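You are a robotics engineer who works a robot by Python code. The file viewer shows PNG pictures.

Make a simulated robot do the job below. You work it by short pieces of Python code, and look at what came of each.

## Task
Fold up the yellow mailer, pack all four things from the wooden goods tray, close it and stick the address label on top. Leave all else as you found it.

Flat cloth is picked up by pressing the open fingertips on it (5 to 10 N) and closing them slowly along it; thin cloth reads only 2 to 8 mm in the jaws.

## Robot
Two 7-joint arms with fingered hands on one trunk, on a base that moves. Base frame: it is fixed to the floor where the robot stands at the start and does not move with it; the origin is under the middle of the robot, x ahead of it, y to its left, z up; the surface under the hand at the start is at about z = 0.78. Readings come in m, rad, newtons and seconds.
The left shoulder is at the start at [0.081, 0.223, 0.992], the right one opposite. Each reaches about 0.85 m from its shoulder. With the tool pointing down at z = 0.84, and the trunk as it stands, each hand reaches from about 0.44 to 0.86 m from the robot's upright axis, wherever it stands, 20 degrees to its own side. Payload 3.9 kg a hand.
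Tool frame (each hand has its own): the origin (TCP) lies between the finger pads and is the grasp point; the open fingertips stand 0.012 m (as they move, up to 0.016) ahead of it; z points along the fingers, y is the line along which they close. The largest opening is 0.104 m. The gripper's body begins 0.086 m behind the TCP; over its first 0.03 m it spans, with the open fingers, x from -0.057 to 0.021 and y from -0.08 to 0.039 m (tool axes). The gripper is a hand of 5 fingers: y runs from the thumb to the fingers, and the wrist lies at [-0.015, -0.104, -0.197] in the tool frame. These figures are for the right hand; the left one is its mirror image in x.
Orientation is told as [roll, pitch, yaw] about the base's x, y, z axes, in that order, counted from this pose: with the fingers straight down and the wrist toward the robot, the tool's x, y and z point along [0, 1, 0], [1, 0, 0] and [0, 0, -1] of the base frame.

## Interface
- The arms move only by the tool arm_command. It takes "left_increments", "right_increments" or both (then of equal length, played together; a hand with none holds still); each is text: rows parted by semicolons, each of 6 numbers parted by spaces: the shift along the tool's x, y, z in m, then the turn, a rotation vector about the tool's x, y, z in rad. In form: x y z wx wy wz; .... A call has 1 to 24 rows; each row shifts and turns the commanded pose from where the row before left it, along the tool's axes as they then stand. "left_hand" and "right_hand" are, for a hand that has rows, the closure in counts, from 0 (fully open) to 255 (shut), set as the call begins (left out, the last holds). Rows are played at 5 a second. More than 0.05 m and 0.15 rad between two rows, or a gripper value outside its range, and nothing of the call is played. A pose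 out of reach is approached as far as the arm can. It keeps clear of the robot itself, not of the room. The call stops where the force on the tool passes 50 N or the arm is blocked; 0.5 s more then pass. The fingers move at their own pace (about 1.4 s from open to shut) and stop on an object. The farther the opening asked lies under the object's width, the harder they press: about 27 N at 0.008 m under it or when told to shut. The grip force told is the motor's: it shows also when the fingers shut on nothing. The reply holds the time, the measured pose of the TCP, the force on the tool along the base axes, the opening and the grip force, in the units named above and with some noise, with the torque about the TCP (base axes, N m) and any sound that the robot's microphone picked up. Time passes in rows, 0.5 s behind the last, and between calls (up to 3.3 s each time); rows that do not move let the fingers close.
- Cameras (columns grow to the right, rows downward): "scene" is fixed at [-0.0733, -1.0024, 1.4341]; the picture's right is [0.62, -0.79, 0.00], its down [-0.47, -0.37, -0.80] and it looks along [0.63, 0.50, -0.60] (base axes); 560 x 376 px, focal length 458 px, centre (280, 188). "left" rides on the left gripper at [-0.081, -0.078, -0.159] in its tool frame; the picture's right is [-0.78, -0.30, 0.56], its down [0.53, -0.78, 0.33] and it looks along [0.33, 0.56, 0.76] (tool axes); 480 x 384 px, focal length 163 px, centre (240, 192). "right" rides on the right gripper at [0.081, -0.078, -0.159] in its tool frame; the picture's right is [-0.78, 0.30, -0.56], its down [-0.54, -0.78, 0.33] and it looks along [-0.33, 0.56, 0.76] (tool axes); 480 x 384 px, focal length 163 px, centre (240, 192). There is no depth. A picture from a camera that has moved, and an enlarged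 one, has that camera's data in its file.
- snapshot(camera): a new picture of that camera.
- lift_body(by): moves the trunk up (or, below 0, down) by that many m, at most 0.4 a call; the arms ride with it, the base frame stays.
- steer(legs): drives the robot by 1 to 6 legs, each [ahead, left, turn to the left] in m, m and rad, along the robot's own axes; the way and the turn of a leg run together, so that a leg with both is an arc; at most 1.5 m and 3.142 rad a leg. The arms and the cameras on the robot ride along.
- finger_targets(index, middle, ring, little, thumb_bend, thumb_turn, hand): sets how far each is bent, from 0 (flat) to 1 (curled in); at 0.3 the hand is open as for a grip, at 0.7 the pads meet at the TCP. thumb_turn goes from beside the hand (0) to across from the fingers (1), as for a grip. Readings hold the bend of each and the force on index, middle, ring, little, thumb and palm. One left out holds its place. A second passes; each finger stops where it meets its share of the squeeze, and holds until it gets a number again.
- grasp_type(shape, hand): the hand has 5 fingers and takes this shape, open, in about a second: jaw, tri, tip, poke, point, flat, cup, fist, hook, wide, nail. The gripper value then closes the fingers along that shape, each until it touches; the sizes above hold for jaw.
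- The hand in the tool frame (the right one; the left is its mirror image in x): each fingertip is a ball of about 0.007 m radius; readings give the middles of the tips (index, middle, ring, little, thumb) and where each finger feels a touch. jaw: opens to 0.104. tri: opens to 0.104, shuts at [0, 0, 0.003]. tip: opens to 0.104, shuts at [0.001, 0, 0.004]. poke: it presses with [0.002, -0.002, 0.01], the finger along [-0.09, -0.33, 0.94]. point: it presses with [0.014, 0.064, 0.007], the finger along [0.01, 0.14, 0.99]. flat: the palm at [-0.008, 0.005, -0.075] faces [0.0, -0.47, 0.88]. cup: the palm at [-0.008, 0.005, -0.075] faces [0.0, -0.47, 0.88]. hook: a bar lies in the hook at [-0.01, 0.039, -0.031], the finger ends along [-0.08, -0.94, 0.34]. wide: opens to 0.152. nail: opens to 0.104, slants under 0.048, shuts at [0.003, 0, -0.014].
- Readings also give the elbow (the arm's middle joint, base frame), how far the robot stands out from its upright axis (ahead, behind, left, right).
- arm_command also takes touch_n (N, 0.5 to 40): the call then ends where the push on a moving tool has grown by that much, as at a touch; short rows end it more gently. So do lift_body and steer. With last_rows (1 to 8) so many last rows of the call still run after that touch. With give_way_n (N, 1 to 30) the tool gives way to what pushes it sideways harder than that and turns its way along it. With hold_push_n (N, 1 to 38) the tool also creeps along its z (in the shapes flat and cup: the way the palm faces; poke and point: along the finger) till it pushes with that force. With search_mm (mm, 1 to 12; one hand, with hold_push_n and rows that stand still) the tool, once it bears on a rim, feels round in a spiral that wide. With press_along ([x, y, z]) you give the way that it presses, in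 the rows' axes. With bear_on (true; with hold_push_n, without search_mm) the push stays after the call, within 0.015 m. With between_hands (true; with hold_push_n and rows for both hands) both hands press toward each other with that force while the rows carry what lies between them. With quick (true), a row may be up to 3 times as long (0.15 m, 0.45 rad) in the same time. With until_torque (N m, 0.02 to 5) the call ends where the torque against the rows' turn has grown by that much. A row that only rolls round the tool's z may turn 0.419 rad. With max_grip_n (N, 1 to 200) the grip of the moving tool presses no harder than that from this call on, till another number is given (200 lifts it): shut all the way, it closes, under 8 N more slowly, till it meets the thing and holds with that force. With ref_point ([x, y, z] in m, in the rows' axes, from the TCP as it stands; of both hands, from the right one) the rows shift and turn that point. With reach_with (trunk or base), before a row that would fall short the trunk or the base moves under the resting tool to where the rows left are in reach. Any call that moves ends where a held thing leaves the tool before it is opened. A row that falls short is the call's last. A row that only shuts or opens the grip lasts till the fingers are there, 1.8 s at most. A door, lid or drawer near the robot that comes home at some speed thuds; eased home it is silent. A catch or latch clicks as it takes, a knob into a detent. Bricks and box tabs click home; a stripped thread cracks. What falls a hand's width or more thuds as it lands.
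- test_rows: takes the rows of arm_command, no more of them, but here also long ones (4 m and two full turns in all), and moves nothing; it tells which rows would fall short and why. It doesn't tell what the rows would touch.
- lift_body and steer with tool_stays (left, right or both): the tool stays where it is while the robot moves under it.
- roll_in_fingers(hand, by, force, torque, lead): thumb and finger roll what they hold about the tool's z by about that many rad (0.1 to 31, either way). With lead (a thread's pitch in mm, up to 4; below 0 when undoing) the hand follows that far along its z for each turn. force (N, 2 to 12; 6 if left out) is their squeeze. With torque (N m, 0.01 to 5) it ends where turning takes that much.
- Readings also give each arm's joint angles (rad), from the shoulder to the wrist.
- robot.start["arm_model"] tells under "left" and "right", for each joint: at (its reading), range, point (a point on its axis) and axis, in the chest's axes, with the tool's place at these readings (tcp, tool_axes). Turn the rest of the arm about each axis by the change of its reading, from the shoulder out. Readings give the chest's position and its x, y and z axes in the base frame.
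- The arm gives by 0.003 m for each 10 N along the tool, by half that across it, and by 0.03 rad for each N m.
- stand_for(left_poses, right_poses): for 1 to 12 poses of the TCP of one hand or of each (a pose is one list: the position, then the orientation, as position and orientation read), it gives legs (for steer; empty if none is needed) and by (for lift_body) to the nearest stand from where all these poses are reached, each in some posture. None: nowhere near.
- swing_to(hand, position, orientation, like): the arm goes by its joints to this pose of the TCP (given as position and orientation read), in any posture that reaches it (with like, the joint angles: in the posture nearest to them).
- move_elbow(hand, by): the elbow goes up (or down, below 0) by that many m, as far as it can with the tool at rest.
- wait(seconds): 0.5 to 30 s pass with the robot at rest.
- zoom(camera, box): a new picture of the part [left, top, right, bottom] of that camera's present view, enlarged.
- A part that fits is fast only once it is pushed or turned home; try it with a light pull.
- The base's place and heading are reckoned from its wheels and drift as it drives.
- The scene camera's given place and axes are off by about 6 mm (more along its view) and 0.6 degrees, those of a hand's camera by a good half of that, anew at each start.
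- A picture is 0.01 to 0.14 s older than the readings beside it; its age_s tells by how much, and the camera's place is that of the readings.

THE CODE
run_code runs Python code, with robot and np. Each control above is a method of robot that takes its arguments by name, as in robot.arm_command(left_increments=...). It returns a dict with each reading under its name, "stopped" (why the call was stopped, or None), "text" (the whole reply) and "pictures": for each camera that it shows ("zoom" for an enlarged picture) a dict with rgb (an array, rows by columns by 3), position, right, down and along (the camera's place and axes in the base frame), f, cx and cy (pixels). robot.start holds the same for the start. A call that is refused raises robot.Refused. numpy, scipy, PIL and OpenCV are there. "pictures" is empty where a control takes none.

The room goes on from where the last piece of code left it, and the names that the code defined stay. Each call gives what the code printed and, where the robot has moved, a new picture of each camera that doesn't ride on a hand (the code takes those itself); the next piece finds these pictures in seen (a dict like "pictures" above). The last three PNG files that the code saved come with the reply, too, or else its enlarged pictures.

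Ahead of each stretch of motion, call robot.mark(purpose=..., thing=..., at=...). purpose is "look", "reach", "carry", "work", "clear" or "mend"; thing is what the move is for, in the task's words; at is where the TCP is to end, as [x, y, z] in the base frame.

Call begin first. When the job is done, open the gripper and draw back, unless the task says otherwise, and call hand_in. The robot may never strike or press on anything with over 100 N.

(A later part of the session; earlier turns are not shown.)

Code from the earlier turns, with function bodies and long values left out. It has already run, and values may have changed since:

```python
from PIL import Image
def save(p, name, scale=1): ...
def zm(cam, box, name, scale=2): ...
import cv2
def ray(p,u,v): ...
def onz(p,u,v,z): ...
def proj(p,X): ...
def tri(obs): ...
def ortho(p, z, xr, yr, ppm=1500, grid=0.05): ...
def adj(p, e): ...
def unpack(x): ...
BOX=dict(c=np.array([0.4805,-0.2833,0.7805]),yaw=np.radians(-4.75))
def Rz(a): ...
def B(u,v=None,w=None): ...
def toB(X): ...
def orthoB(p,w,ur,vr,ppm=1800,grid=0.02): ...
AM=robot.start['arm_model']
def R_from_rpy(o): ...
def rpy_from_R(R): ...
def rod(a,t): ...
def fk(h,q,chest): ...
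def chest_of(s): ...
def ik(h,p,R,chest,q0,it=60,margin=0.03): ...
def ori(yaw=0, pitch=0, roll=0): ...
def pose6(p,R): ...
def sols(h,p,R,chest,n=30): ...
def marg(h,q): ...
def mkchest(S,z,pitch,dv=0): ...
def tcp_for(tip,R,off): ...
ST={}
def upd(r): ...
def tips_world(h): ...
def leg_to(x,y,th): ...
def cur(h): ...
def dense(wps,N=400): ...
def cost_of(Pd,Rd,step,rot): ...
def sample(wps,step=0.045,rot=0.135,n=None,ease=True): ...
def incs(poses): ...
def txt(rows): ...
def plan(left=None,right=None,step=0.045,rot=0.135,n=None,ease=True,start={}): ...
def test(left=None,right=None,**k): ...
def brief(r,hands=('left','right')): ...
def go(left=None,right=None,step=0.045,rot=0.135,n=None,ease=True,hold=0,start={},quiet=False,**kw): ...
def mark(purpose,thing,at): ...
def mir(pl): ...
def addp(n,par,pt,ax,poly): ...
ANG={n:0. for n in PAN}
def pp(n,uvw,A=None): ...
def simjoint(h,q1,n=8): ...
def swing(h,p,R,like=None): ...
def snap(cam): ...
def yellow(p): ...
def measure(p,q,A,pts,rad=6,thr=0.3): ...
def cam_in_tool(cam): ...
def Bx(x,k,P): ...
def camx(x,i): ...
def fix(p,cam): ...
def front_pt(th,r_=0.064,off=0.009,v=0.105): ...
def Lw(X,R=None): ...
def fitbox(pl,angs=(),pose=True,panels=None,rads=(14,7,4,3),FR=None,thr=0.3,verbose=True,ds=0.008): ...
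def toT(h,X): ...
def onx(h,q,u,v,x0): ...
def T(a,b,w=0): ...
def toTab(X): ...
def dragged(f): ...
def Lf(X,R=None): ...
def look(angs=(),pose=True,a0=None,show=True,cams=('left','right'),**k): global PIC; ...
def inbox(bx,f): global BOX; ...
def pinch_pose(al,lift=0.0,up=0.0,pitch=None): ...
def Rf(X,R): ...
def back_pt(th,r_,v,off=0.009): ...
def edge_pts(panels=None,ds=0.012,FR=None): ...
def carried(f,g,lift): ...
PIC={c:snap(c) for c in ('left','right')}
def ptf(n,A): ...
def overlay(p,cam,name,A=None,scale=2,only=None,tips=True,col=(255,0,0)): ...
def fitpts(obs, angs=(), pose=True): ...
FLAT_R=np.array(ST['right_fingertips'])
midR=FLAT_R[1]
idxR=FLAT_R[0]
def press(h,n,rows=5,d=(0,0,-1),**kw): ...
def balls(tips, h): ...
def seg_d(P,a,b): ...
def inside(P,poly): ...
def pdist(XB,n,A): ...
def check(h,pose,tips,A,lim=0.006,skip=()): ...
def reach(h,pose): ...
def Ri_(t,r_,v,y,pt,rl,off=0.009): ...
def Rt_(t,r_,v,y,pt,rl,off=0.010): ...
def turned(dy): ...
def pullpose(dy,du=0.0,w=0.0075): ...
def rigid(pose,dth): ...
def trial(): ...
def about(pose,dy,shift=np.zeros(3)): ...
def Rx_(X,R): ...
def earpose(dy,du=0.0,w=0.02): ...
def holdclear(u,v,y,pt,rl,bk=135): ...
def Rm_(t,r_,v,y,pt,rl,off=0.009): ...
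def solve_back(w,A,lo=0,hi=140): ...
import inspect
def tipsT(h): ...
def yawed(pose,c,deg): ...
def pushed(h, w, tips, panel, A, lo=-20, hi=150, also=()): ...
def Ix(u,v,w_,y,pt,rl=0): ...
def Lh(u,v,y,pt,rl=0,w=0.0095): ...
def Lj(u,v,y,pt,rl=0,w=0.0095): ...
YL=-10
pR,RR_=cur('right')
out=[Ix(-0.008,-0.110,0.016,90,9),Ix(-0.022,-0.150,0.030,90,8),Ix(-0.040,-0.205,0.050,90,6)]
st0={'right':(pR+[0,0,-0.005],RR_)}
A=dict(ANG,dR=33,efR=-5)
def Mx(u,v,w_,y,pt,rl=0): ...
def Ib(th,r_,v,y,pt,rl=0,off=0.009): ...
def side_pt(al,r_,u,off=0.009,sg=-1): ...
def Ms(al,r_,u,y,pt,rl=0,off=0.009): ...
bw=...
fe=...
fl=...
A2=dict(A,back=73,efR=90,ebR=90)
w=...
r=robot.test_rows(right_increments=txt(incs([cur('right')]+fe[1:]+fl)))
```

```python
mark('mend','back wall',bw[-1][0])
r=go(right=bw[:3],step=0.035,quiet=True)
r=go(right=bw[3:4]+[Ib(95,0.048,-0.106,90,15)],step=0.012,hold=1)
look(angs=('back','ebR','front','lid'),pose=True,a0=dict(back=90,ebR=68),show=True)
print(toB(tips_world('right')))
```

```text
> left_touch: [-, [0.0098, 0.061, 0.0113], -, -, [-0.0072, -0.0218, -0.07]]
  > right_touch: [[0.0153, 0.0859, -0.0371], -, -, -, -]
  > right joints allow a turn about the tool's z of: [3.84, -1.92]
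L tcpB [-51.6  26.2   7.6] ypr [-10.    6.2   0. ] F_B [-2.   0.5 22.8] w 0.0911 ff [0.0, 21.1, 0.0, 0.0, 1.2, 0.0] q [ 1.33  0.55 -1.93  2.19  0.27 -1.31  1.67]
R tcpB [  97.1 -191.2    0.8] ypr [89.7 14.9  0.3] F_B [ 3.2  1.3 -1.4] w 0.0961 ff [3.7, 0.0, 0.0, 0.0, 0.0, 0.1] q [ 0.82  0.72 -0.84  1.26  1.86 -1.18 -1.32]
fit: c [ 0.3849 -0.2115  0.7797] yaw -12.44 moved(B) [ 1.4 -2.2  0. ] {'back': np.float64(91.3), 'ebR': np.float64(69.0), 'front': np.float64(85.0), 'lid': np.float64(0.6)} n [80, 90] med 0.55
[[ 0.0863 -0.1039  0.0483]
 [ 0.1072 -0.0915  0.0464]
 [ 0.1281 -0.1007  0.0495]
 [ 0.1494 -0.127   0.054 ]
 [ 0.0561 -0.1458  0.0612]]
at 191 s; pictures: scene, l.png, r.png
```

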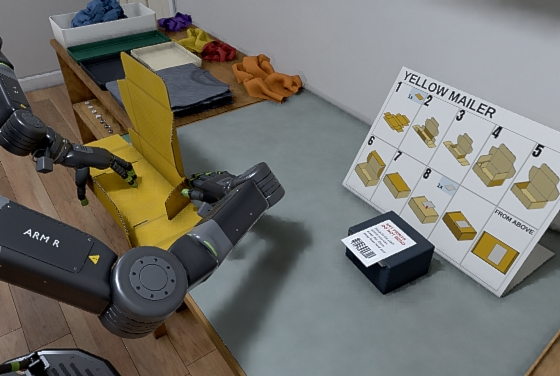

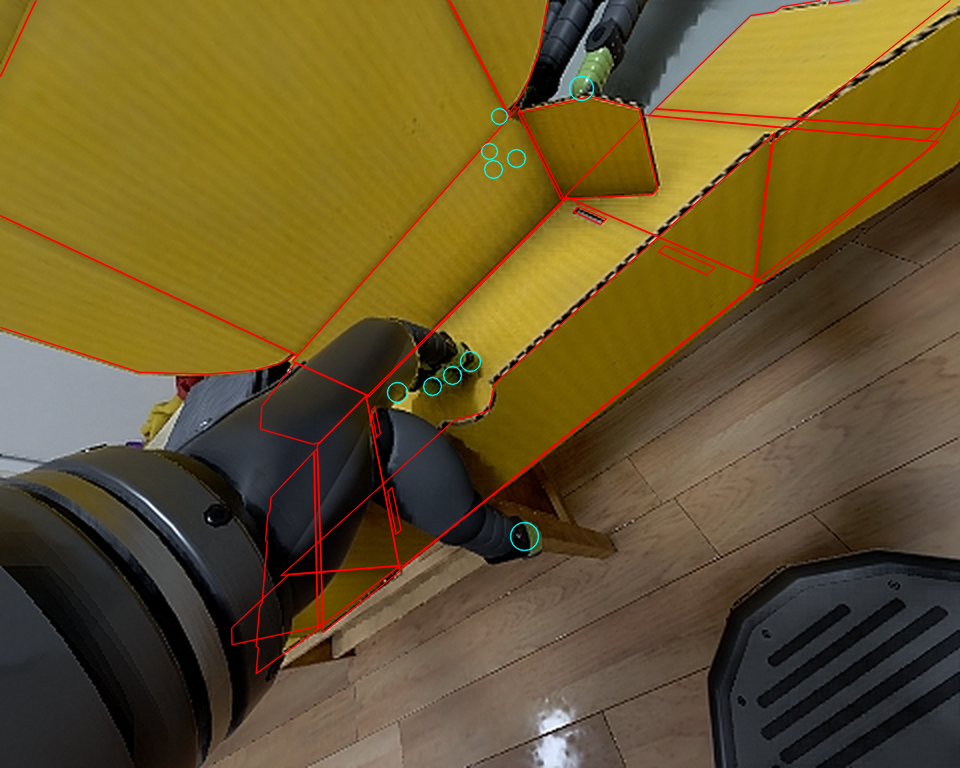

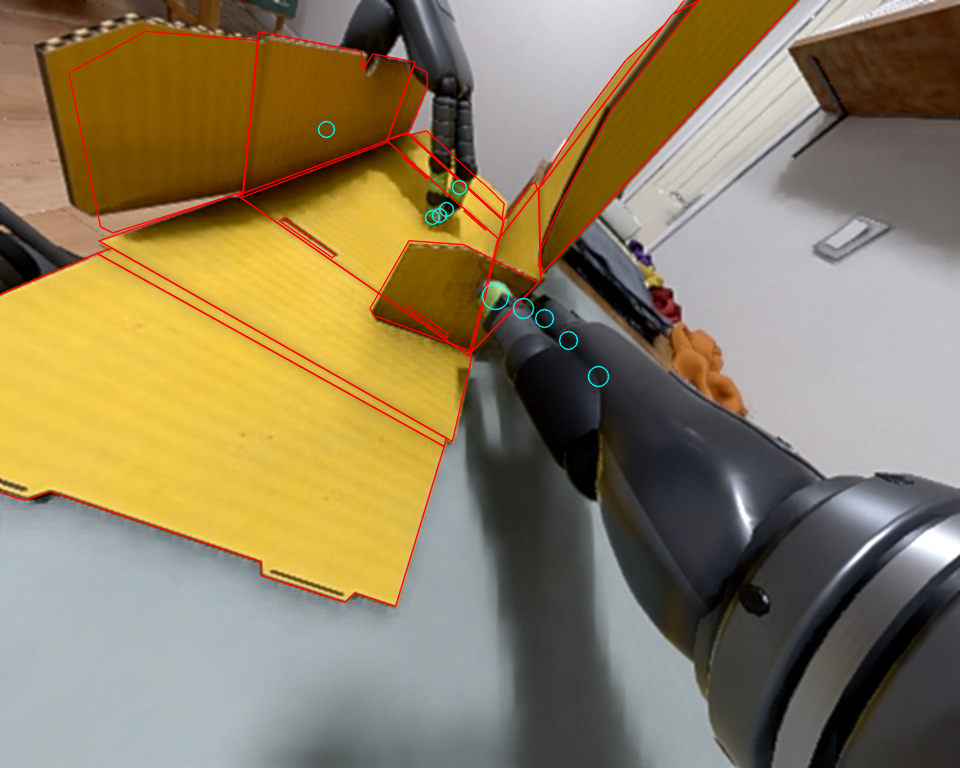

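```python
off_=[Ib(82,0.049,-0.107,90,15),Ib(70,0.050,-0.112,90,15),Ix(0.110,-0.135,0.045,90,14)]
mark('clear','back wall',off_[-1][0])
r=go(right=off_,step=0.008,quiet=True)
mark('reach','right front ear',fe[3][0])
r=go(right=[Ix(0.085,-0.180,0.048,90,12),Mx(0.02,-0.208,0.05,90,10)]+fe[1:4],step=0.04)
look(angs=('back','ebR','front','lid','efR'),pose=True,a0=dict(back=72,ebR=68,efR=-8),show=True)
print(toB(tips_world('right')))
```

```text
> left_touch: [-, [0.0093, 0.0621, 0.0109], -, -, [-0.0077, -0.0215, -0.0701]]
  > right joints allow a turn about the tool's z of: [0.349, -3.665]
L tcpB [-53.1  28.5   8.4] ypr [-10.    6.2   0.1] F_B [-1.3  0.6 20.9] w 0.0913 ff [0.0, 20.8, 0.1, 0.0, 1.0, 0.1] q [ 1.33  0.55 -1.93  2.18  0.27 -1.32  1.67]
R tcpB [-160.1 -254.7   10.4] ypr [90.   3.8 -0.1] F_B [-0.5  0.1 -0.8] w 0.0961 ff [0.0, 0.0, 0.0, 0.0, 0.0, 0.0] q [ 0.26  1.44 -0.81  2.26  1.68 -0.69 -0.99]
fit: c [ 0.3844 -0.2103  0.7797] yaw -12.77 moved(B) [-0.7  1.2  0. ] {'back': np.float64(74.3), 'ebR': np.float64(67.8), 'front': np.float64(85.2), 'lid': np.float64(0.9), 'efR': np.float64(-7.8)} n [96, 100] med 0.37
[[-0.1708 -0.1627  0.0406]
 [-0.1475 -0.152   0.0365]
 [-0.1265 -0.16    0.0414]
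 [-0.1049 -0.1847  0.0509]
 [-0.198  -0.2031  0.0612]]
at 197 s; pictures: scene, l.png, r.png
```

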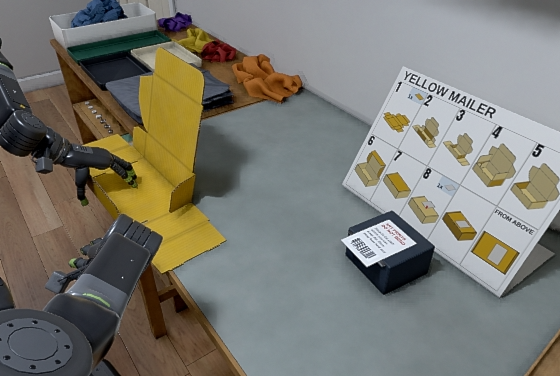

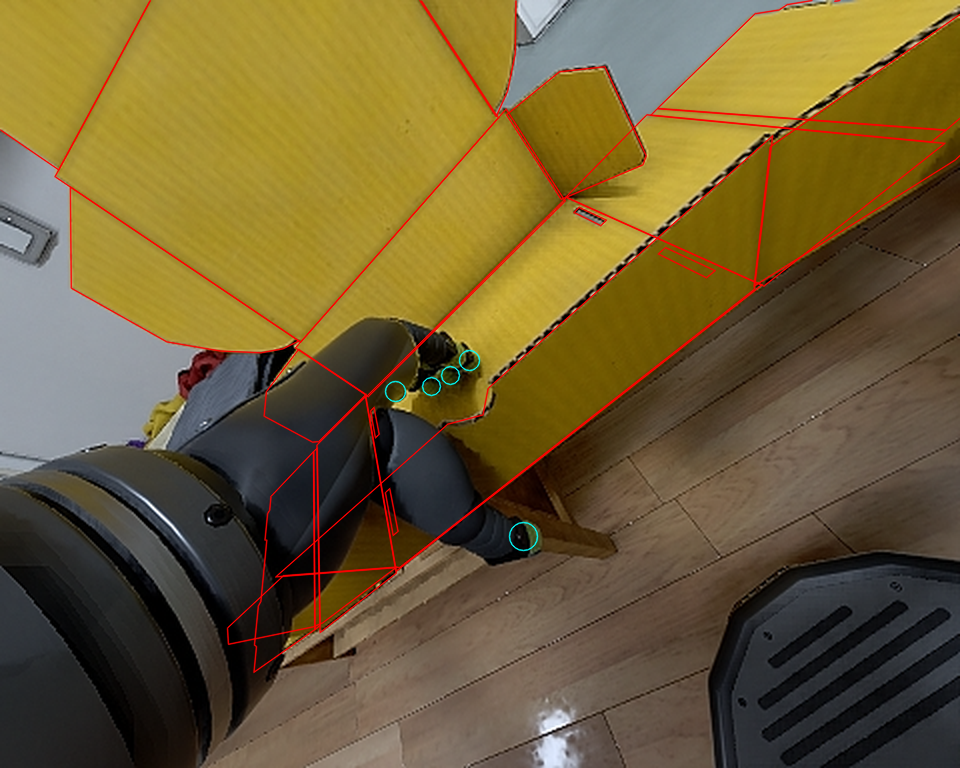

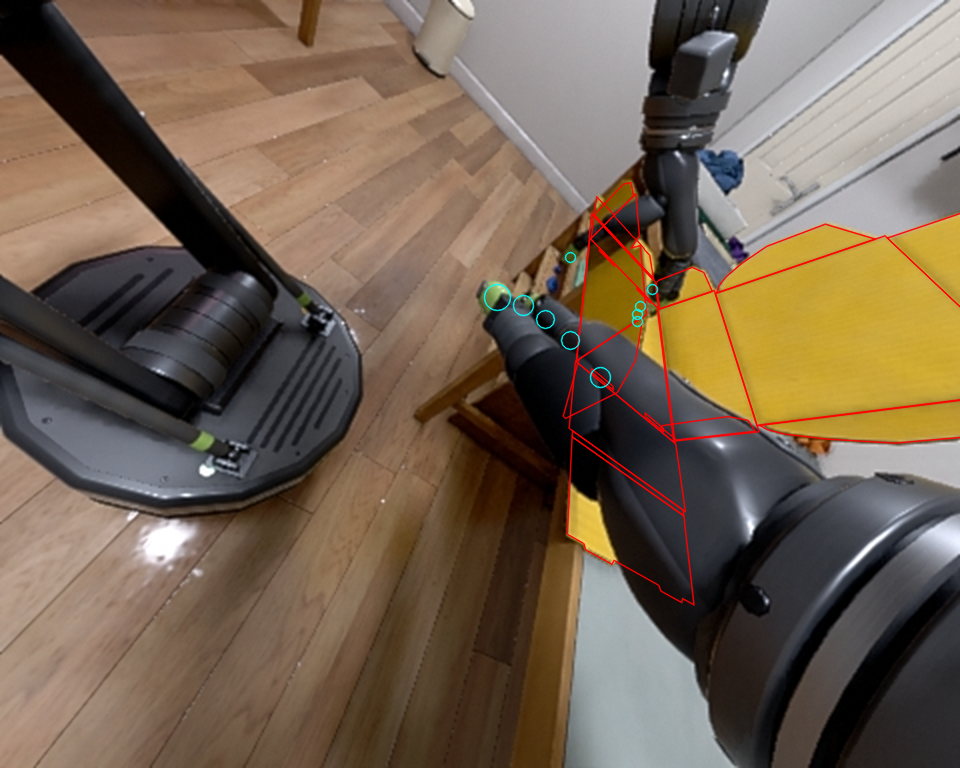

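```python
sw=[Mx(-0.10,-0.142,0.034,90,5),Mx(-0.055,-0.136,0.036,90,6),Ix(-0.044,-0.112,0.042,90,6),Ix(-0.042,-0.090,0.042,90,6)]
A=dict(ANG)
for w in sw: print(pushed('right',w,FLAT_R,'efR',A,hi=150),pushed('right',w,FLAT_R,'ebR',A,hi=150,lo=60),check('right',w,FLAT_R,A,lim=0.006,skip=('efR','ebR')))
mark('work','right front ear',sw[-1][0])
r=go(right=sw,step=0.016)
look(angs=('back','ebR','front','lid','efR'),pose=True,a0=dict(ebR=100,efR=130),show=True)
print(toB(tips_world('right')))
```

```text
(np.float64(33.0), 'lit1.0', 'efR', array([-123., -180.])) None []
(np.float64(70.0), 'mid1.0', 'efR', array([-112., -149.])) None []
(np.float64(113.0), 'mid1.0', 'efR', array([-111., -180.])) (np.float64(84.0), 'lit1.0', 'ebR', array([ 112., -185.])) []
(np.float64(134.0), 'idx1.0', 'efR', array([-117., -164.])) (np.float64(103.0), 'lit1.0', 'ebR', array([ 112., -181.])) []
  > left_touch: [-, [0.0095, 0.063, 0.0108], -, -, [-0.0083, -0.0213, -0.0702]]
  > right_touch: [[0.0163, 0.1039, -0.0243], -, -, [-0.0562, 0.0756, -0.0361], -]
  > right joints allow a turn about the tool's z of: [2.269, -2.793]
L tcpB [-52.9  27.2   8.3] ypr [-9.6  6.2  0.2] F_B [-0.6  0.1 20.9] w 0.0965 ff [0.0, 20.6, 0.0, 0.0, 1.1, 0.2] q [ 1.33  0.55 -1.93  2.18  0.27 -1.32  1.67]
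R tcpB [ -32.4 -181.3   10.2] ypr [90.3  6.6 -0.6] F_B [-3.5  0.5  3.5] w 0.0001 ff [0.8, 0.0, 0.1, 5.3, 0.0, 0.0] q [ 0.62  0.96 -0.84  1.9   1.59 -1.02 -0.9 ]
fit: c [ 0.3861 -0.2106  0.7797] yaw -12.71 moved(B) [1.7 0.1 0. ] {'back': np.float64(63.3), 'ebR': np.float64(98.1), 'front': np.float64(84.4), 'lid': np.float64(-6.4), 'efR': np.float64(140.7)} n [66, 87] med 0.47
[[-0.0464 -0.0892  0.0462]
 [-0.024  -0.0789  0.0423]
 [-0.0018 -0.0879  0.0457]
 [ 0.0166 -0.1092  0.0566]
 [-0.0747 -0.1301  0.0632]]
at 201 s; pictures: scene, l.png, r.png
```

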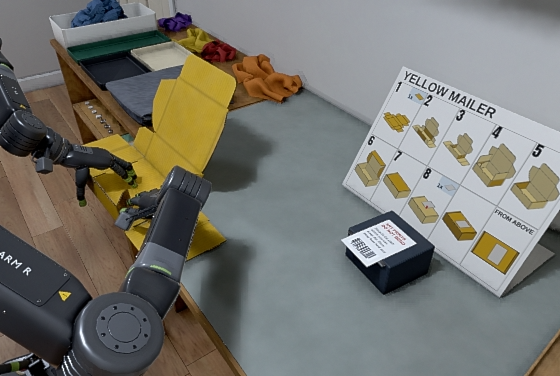

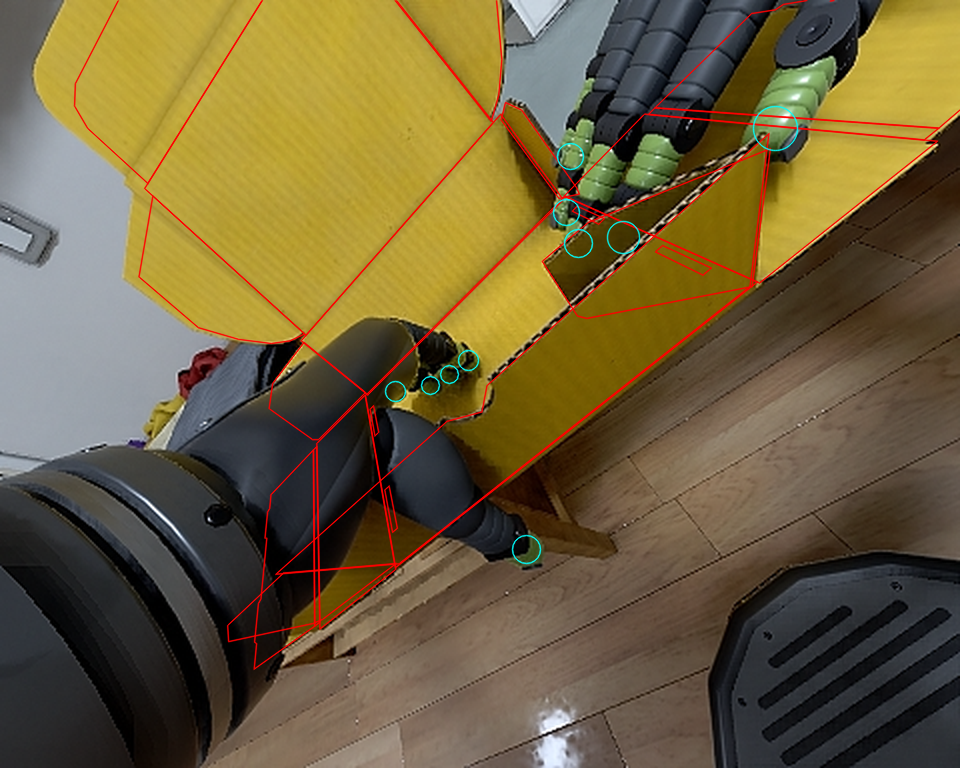

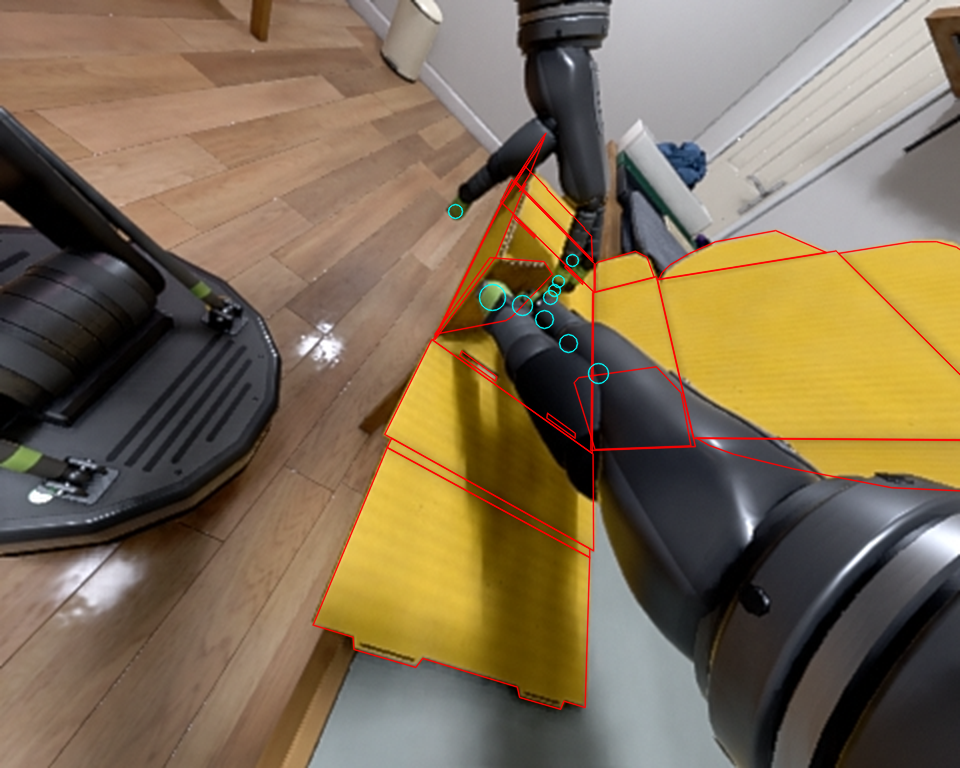

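```python
out=[Ix(-0.048,-0.115,0.044,90,7),Ix(-0.045,-0.150,0.046,90,8),Ix(-0.030,-0.180,0.048,90,10)]
mark('clear','right front ear',out[-1][0])
r=go(right=out,step=0.014)
look(angs=('back','ebR','front','lid','efR'),pose=True,a0=dict(back=64,lid=0,ebR=68,efR=72),show=True)
print(toB(tips_world('right')))
```

```text
> left_touch: [-, [0.0087, 0.0613, 0.0116], -, -, [-0.008, -0.0221, -0.0697]]
  > right joints allow a turn about the tool's z of: [0.698, -2.443]
L tcpB [-53.2  25.7   7.7] ypr [-9.7  6.4  0.2] F_B [-0.3  1.2 22.1] w 0.0911 ff [0.0, 21.9, 0.0, 0.0, 1.0, 0.1] q [ 1.33  0.55 -1.93  2.19  0.27 -1.32  1.67]
R tcpB [ -15.5 -271.1    6. ] ypr [89.4  9.4  0.7] F_B [-0.2  0.7 -0.4] w 0.096 ff [0.1, 0.0, 0.0, 0.1, 0.0, 0.1] q [ 0.52  1.1  -0.72  1.72  1.89 -1.08 -1.24]
fit: c [ 0.3844 -0.2099  0.7797] yaw -12.89 moved(B) [-1.8  0.2  0. ] {'back': np.float64(64.7), 'ebR': np.float64(54.3), 'front': np.float64(85.8), 'lid': np.float64(1.5), 'efR': np.float64(76.0)} n [102, 108] med 0.39
[[-0.0232 -0.1808  0.0468]
 [-0.0015 -0.1694  0.0437]
 [ 0.0217 -0.1801  0.0453]
 [ 0.0433 -0.203   0.0537]
 [-0.0514 -0.2223  0.0623]]
at 205 s; pictures: scene, l.png, r.png
```

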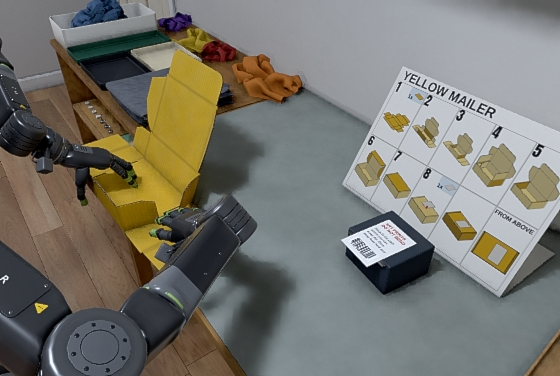

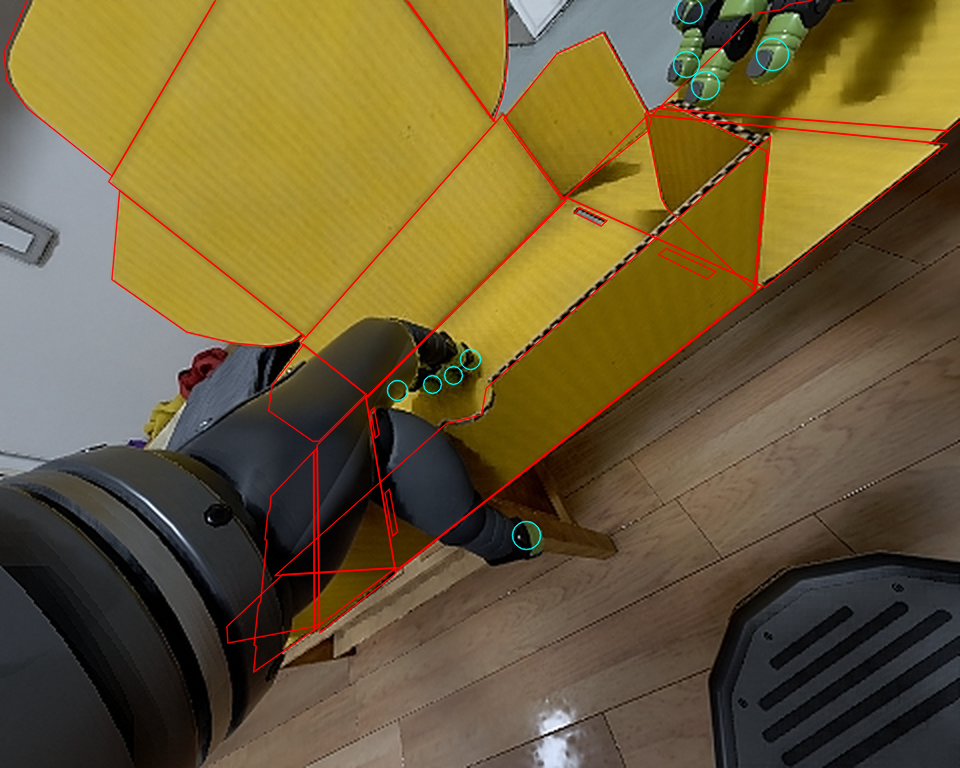

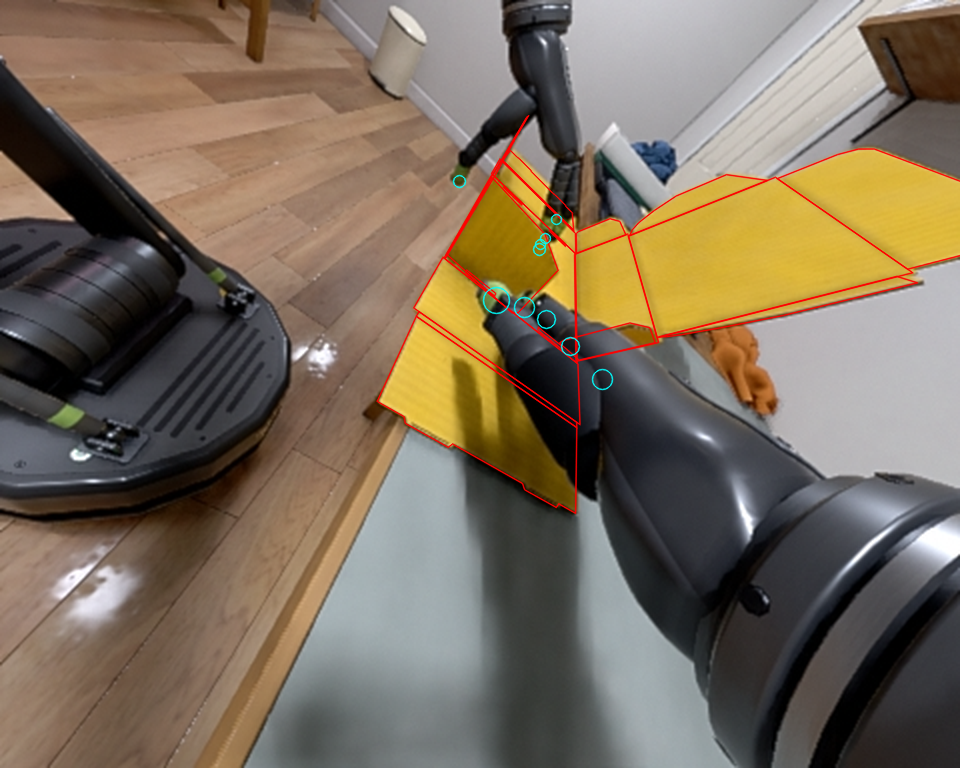

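```python
pre=[Mx(-0.045,-0.195,0.048,75,12),Mx(-0.095,-0.212,0.026,45,20),Mx(-0.096,-0.205,-0.013,25,26)]
for w in sample([cur('right')]+pre,0.02,0.15,None,False)[0]: print(np.round(toB(w[0]+w[1]@midR)*1000),check('right',w,FLAT_R,ANG,lim=0.008))
test(right=pre)
mark('reach','right side wall',pre[-1][0])
r=go(right=pre,step=0.04,rot=0.14)
look(angs=('back','ebR','front','efR'),pose=True,show=True)
# the table's front edge, drawn in
def tab_edge(cam,name):
    im=np.array(Image.open(name)); q=fix(PIC[cam],cam)
    X=np.array([T(0,l,0) for l in np.linspace(-0.6,0.25,60)]); X=X[((X-q['position'])@q['along'])>0.03]
    for c in proj(q,X)*2:
        if np.abs(c).max()<3000: cv2.circle(im,(int(c[0]),int(c[1])),2,(0,0,255),-1)
    Image.fromarray(im).save(name)
tab_edge('right','r.png'); tab_edge('left','l.png')
print(toB(tips_world('right')),toTab(tips_world('right')))
```

```text
[  -1. -169.   43.] []
[ -13. -176.   44.] []
[ -26. -183.   45.] []
[ -38. -190.   47.] []
[ -49. -198.   49.] []
[ -61. -204.   48.] []
[ -73. -208.   45.] []
[ -84. -211.   40.] []
[ -93. -212.   33.] []
[ -95. -212.   24.] []
[ -94. -210.   12.] []
[ -94. -208.   -0.] []
[ -96. -205.  -13.] []
10 rows: every row is in reach
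right fingertips at the last pose, as now bent (base frame): [[0.228, -0.367, 0.766], [0.244, -0.386, 0.766], [0.239, -0.411, 0.765], [0.22, -0.437, 0.767], [0.179, -0.349, 0.769]]
  > left_touch: [-, [0.0091, 0.062, 0.0106], -, -, [-0.0076, -0.0217, -0.0702]]
  > right joints allow a turn about the tool's z of: [0.349, -4.712]
L tcpB [-52.   25.7   7.7] ypr [-9.6  6.4  0. ] F_B [-1.3  0.3 21.5] w 0.0916 ff [0.0, 21.6, 0.1, 0.1, 1.0, 0.1] q [ 1.33  0.55 -1.93  2.18  0.27 -1.31  1.67]
R tcpB [-180.1 -230.   -78.4] ypr [25.  26.2  0.1] F_B [ 0.  -0.6  0.8] w 0.096 ff [0.0, 0.0, 0.0, 0.1, 0.1, 0.0] q [-0.88  0.27  0.02  2.2   0.96 -0.22 -0.84]
fit: c [ 0.385  -0.2094  0.7797] yaw -13.19 moved(B) [0.5 0.7 0. ] {'back': np.float64(64.9), 'ebR': np.float64(53.2), 'front': np.float64(85.0), 'efR': np.float64(75.4)} n [110, 88] med 0.44
[[-0.1166 -0.1892 -0.0133]
 [-0.0967 -0.2038 -0.0126]
 [-0.0963 -0.2293 -0.014 ]
 [-0.109  -0.2593 -0.0122]
 [-0.1687 -0.1828 -0.0108]] [[-0.0684 -0.1297 -0.0133]
 [-0.0476 -0.1431 -0.0126]
 [-0.0459 -0.1686 -0.014 ]
 [-0.057  -0.1992 -0.0122]
 [-0.1207 -0.1261 -0.0108]]
at 212 s; pictures: scene, r.png, l.png
```

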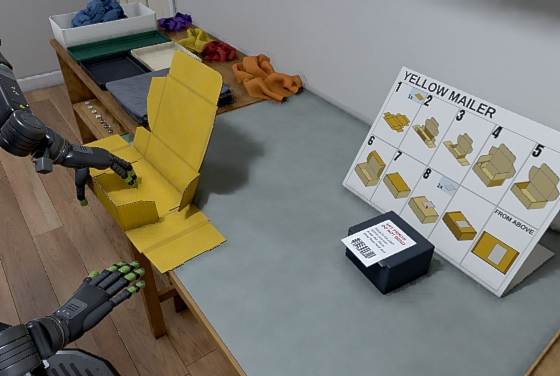

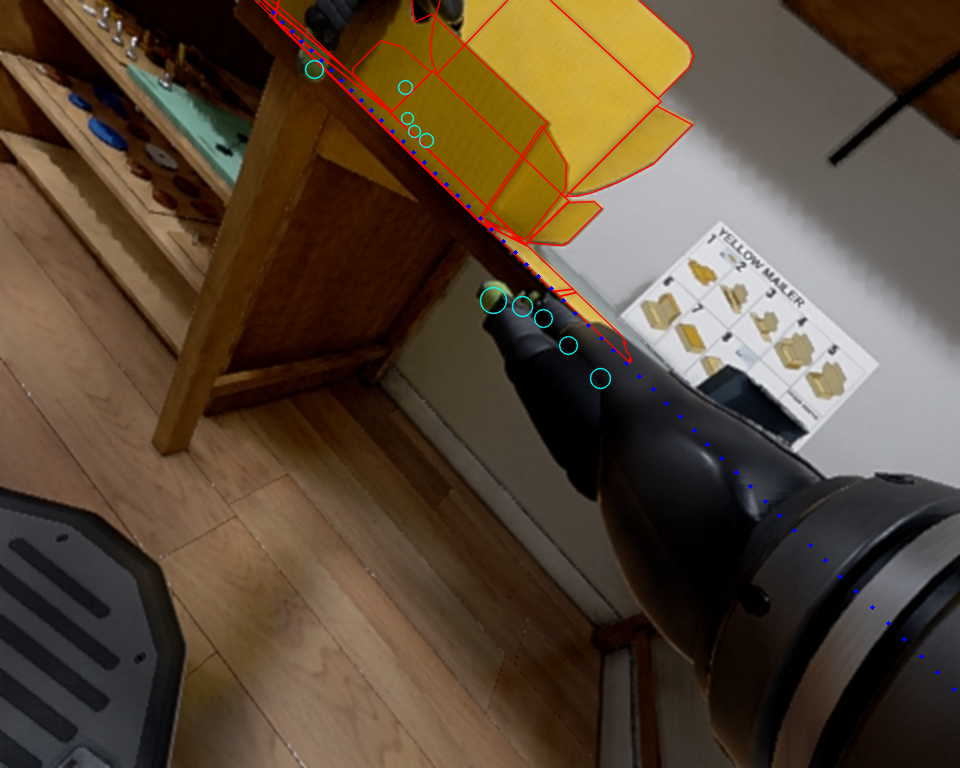

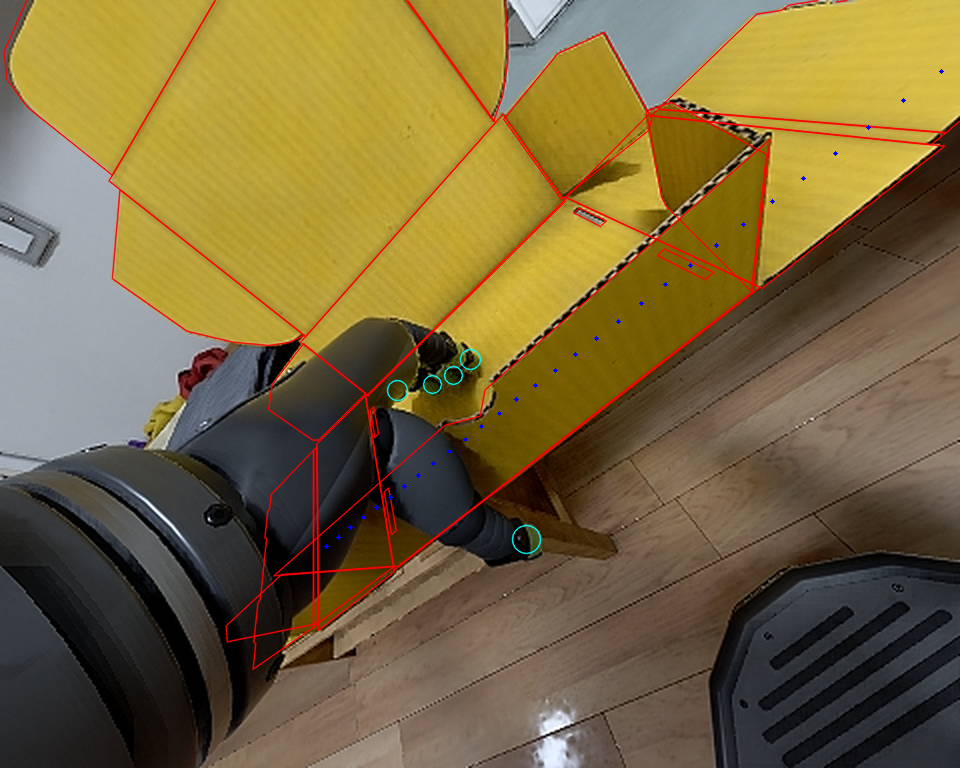

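```python
BOX['yaw']=np.radians(-12.85); BOX['c']=np.array([0.3848,-0.2099,0.7797])
under=[Mx(-0.064,-0.203,-0.014,25,26)]
mark('work','right side wall',Ms(55,0.11,-0.025,80,20)[0])
r=go(right=under,step=0.016,quiet=True); print(r['right_contact_force'],r['stopped'])
lift=[Ms(7,0.081,-0.064,26,26),Ms(17,0.082,-0.061,31,26),Ms(33,0.094,-0.048,52,24),Ms(55,0.112,-0.025,80,20)]
r=go(right=lift,step=0.012,rot=0.09)
look(angs=('back','ebR','front','efR','oR','sR'),pose=True,a0=dict(oR=55,back=60,ebR=66,efR=82))
print(toB(tips_world('right')))
```

```text
[-1.0, 0.2, -0.4] None
  > left_touch: [-, [0.0092, 0.0622, 0.0116], -, -, [-0.0091, -0.0223, -0.0696]]
  > right_touch: [-, [-0.0073, 0.113, -0.0169], -, -, -]
  > right joints allow a turn about the tool's z of: [0.698, -2.618]
L tcpB [-51.8  26.1   8.3] ypr [-9.5  6.6  0.2] F_B [ 1.   0.6 21.9] w 0.0916 ff [0.1, 21.8, 0.1, 0.0, 0.9, 0.0] q [ 1.33  0.55 -1.93  2.18  0.26 -1.32  1.67]
R tcpB [ -50.7 -280.7   30.8] ypr [79.8 20.1  0.1] F_B [-0.3 -0.5 -1.1] w 0.0 ff [0.0, 1.5, 0.0, 0.1, 0.1, 0.1] q [-0.08  1.02 -0.07  1.89  1.9  -1.07 -1.23]
fit: c [ 0.3852 -0.2103  0.7797] yaw -12.75 moved(B) [ 0.5 -0.3  0. ] {'back': np.float64(64.2), 'ebR': np.float64(71.4), 'front': np.float64(85.4), 'efR': np.float64(85.5), 'oR': np.float64(53.0), 'sR': np.float64(3.9)} n [98, 106] med 0.33
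[[-0.0486 -0.1968  0.0876]
 [-0.0251 -0.1914  0.0849]
 [-0.0054 -0.2036  0.0872]
 [ 0.0129 -0.2325  0.091 ]
 [-0.084  -0.2362  0.0947]]
at 218 s; pictures: scene, l.png, r.png
```

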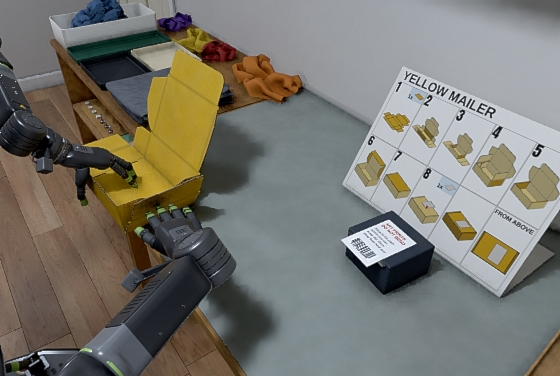

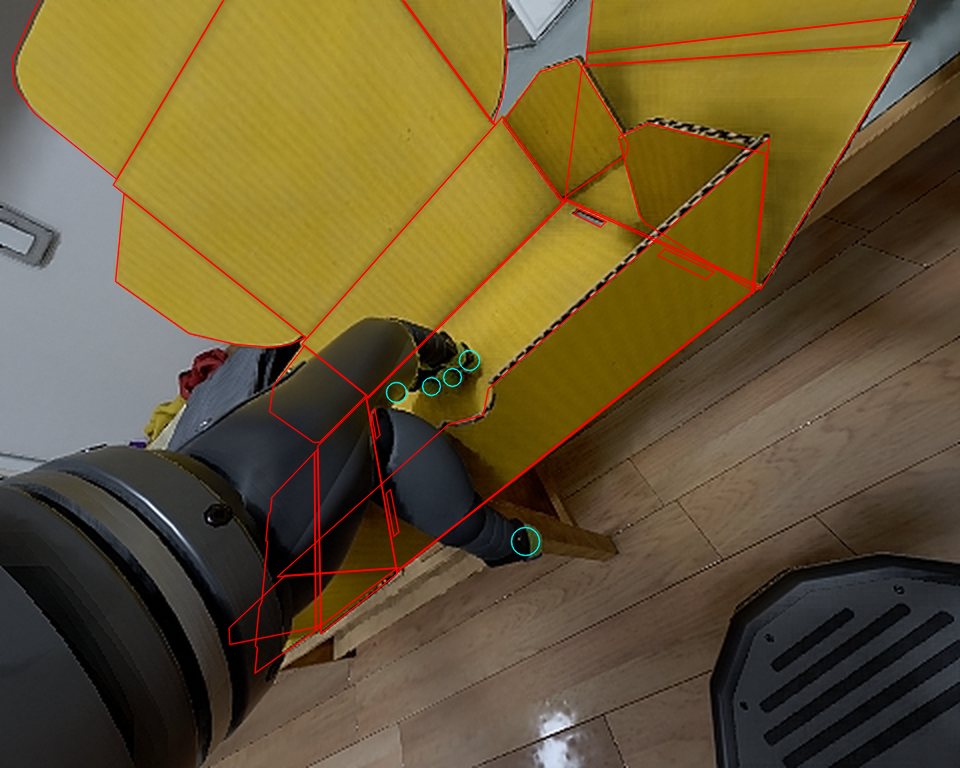

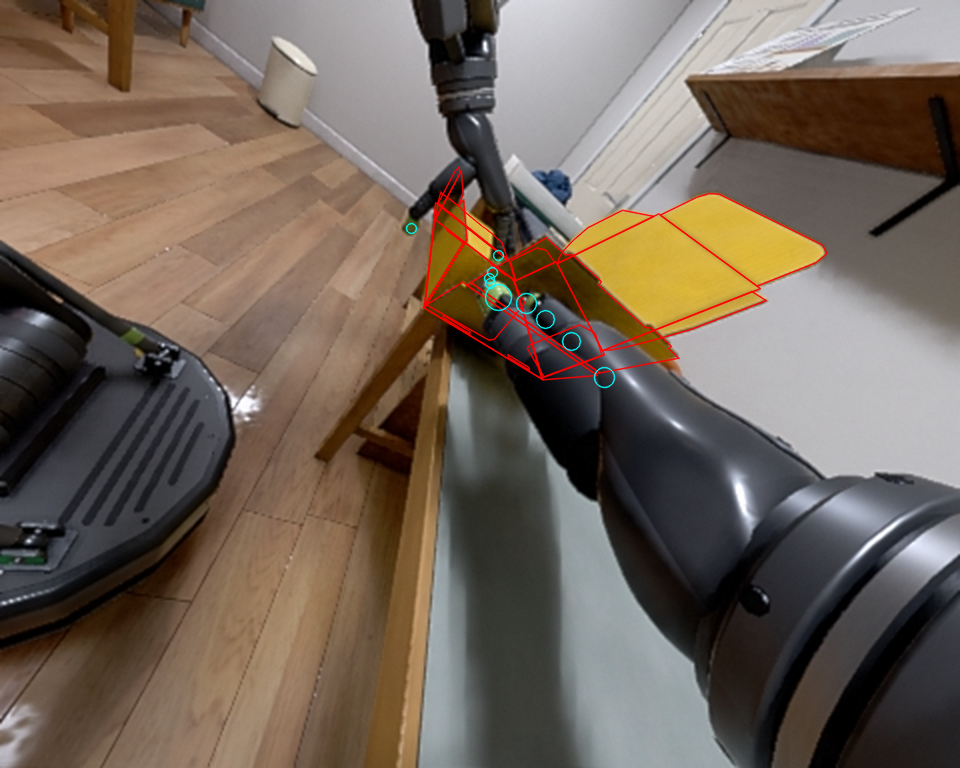

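```python
def top_pt(al,ph,d,u,off=0.009,sg=-1,h0=0.077):
    a=np.radians(al); t=np.radians(al+ph)
    return B(u,sg*(0.1195+h0*np.cos(a)+d*np.cos(t)+off*np.sin(t)),0.001+h0*np.sin(a)+d*np.sin(t)-off*np.cos(t))
def Mt(al,ph,d,u,y,pt,rl=0,off=0.009): R=ori(y,pt,rl); return (tcp_for(top_pt(al,ph,d,u,off),R,midR),R)
wp=[Ms(75,0.122,-0.022,88,17),Mt(92,2,0.052,-0.022,90,14),Mt(95,22,0.052,-0.022,90,12)]
for w in wp: print(check('right',w,FLAT_R,dict(ANG,oR=92,efR=95,ebR=95),lim=0.008,skip=('oR','sR','iR')))
test(right=wp)
mark('work','right side wall',wp[-1][0])
r=go(right=wp,step=0.012,hold=2)
look(angs=('back','ebR','front','efR','oR','sR','iR'),pose=True,a0=dict(oR=97,sR=12,iR=6,ebR=100,efR=115))
print(toB(tips_world('right')))
zm('left',[230,0,440,168],'z.png',2)
```

```text
[]
[]
[]
4 rows: every row is in reach
right fingertips at the last pose, as now bent (base frame): [[0.317, -0.306, 0.91], [0.342, -0.299, 0.909], [0.36, -0.313, 0.91], [0.378, -0.342, 0.917], [0.28, -0.341, 0.924]]
  > left_mean force: [-0.65, 0.86, 22.2]
  > left_touch: [-, [0.0095, 0.0626, 0.0112], -, -, [-0.0079, -0.0222, -0.0703]]
  > right_mean force: [-0.82, -2.47, 0.28]
  > right_touch: [-, [-0.0078, 0.1143, -0.019], -, -, -]
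  > right joints allow a turn about the tool's z of: [2.094, -2.793]
L tcpB [-53.3  28.1   7.1] ypr [-9.7  6.3  0.1] F_B [-1.2  0.7 23.7] w 0.0903 ff [0.0, 22.5, 0.1, 0.0, 1.0, 0.0] q [ 1.33  0.55 -1.94  2.18  0.26 -1.31  1.67]
R tcpB [ -31.8 -198.4   88. ] ypr [90.2 12.1  0. ] F_B [ 1.  -2.4  0.7] w 0.0958 ff [0.0, 1.9, 0.0, 0.0, 0.0, 0.0] q [ 0.45  0.91 -0.4   1.97  1.67 -1.28 -0.88]
fit: c [ 0.386  -0.214   0.7797] yaw -11.93 moved(B) [ 1.6 -3.4  0. ] {'back': np.float64(64.0), 'ebR': np.float64(96.5), 'front': np.float64(83.9), 'efR': np.float64(129.2), 'oR': np.float64(101.8), 'sR': np.float64(8.4), 'iR': np.float64(-4.8)} n [90, 99] med 0.42
[[-0.0484 -0.105   0.1319]
 [-0.0239 -0.0944  0.1297]
 [-0.0033 -0.1041  0.1324]
 [ 0.0196 -0.1288  0.1396]
 [-0.0753 -0.148   0.1461]]
at 226 s; pictures: scene, l.png, r.png, z.png
```

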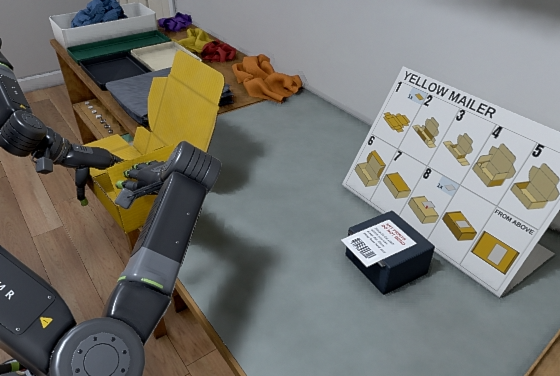

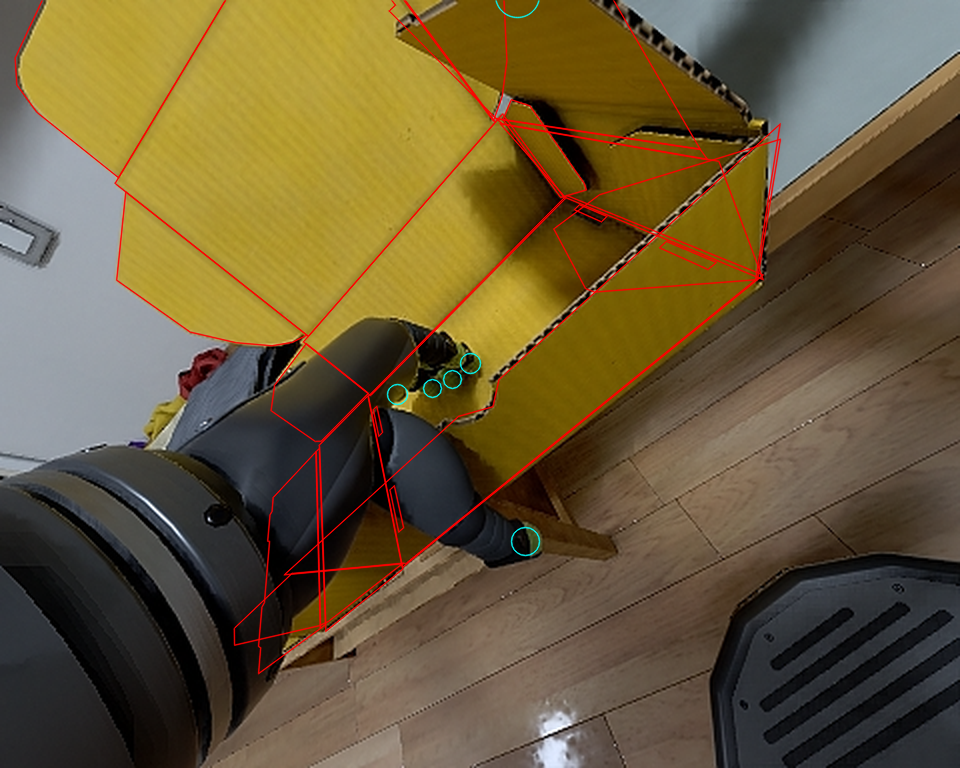

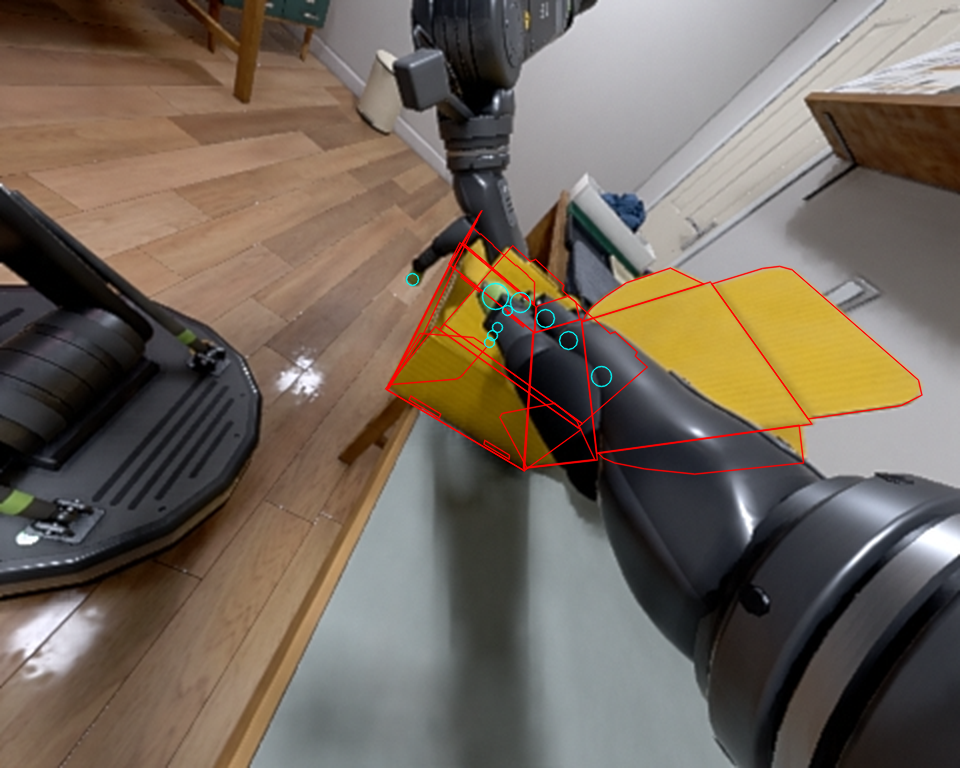

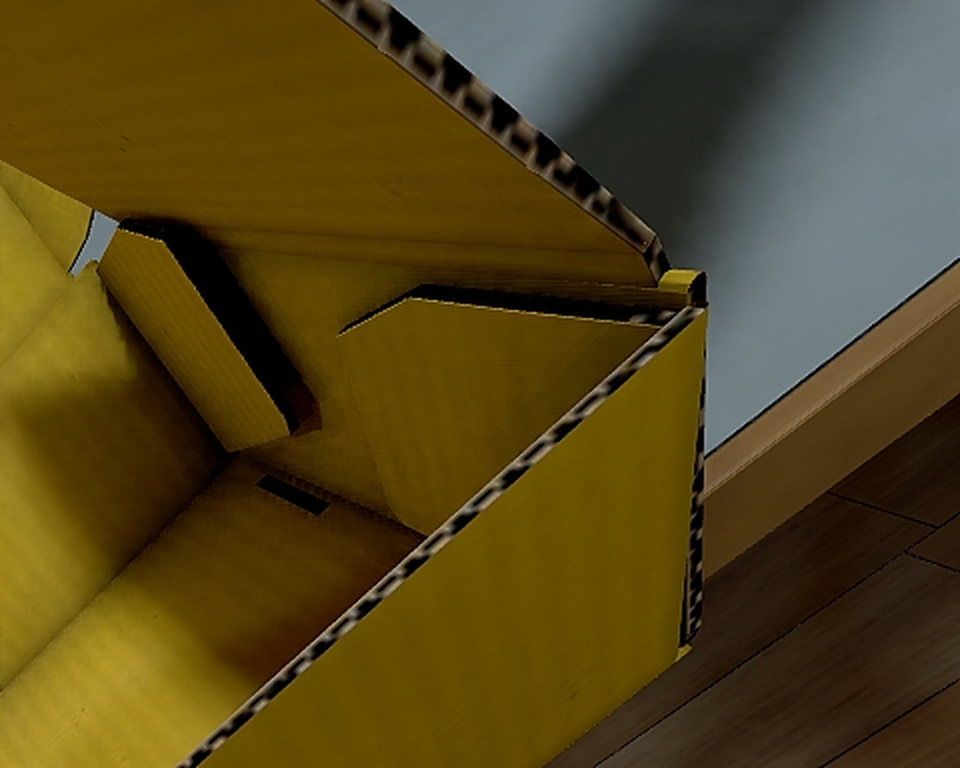

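```python
BOX['yaw']=np.radians(-12.75); BOX['c']=np.array([0.3852,-0.2103,0.7797])
ANG.update(oR=90.5,sR=22,iR=8,ebR=92,efR=93,front=86,back=64)
ZL=zm('left',[230,0,440,168],'z.png',2)
fitbox([('left',PIC['left']),('right',PIC['right']),('left',ZL)],angs=['back','ebR','front','efR','oR','sR','iR'],pose=True,rads=(6,4,3))
overlay(PIC['left'],'left','l.png'); overlay(ZL,'left','z.png',tips=False)
```

```text
fit: c [ 0.3866 -0.2131  0.7797] yaw -12.2 moved(B) [ 2.  -2.4  0. ] {'back': np.float64(64.1), 'ebR': np.float64(95.7), 'front': np.float64(83.7), 'efR': np.float64(97.5), 'oR': np.float64(89.3), 'sR': np.float64(45.2), 'iR': np.float64(-13.1)} n [109, 94, 39] med 0.46
at 228 s; pictures: l.png, z.png
```

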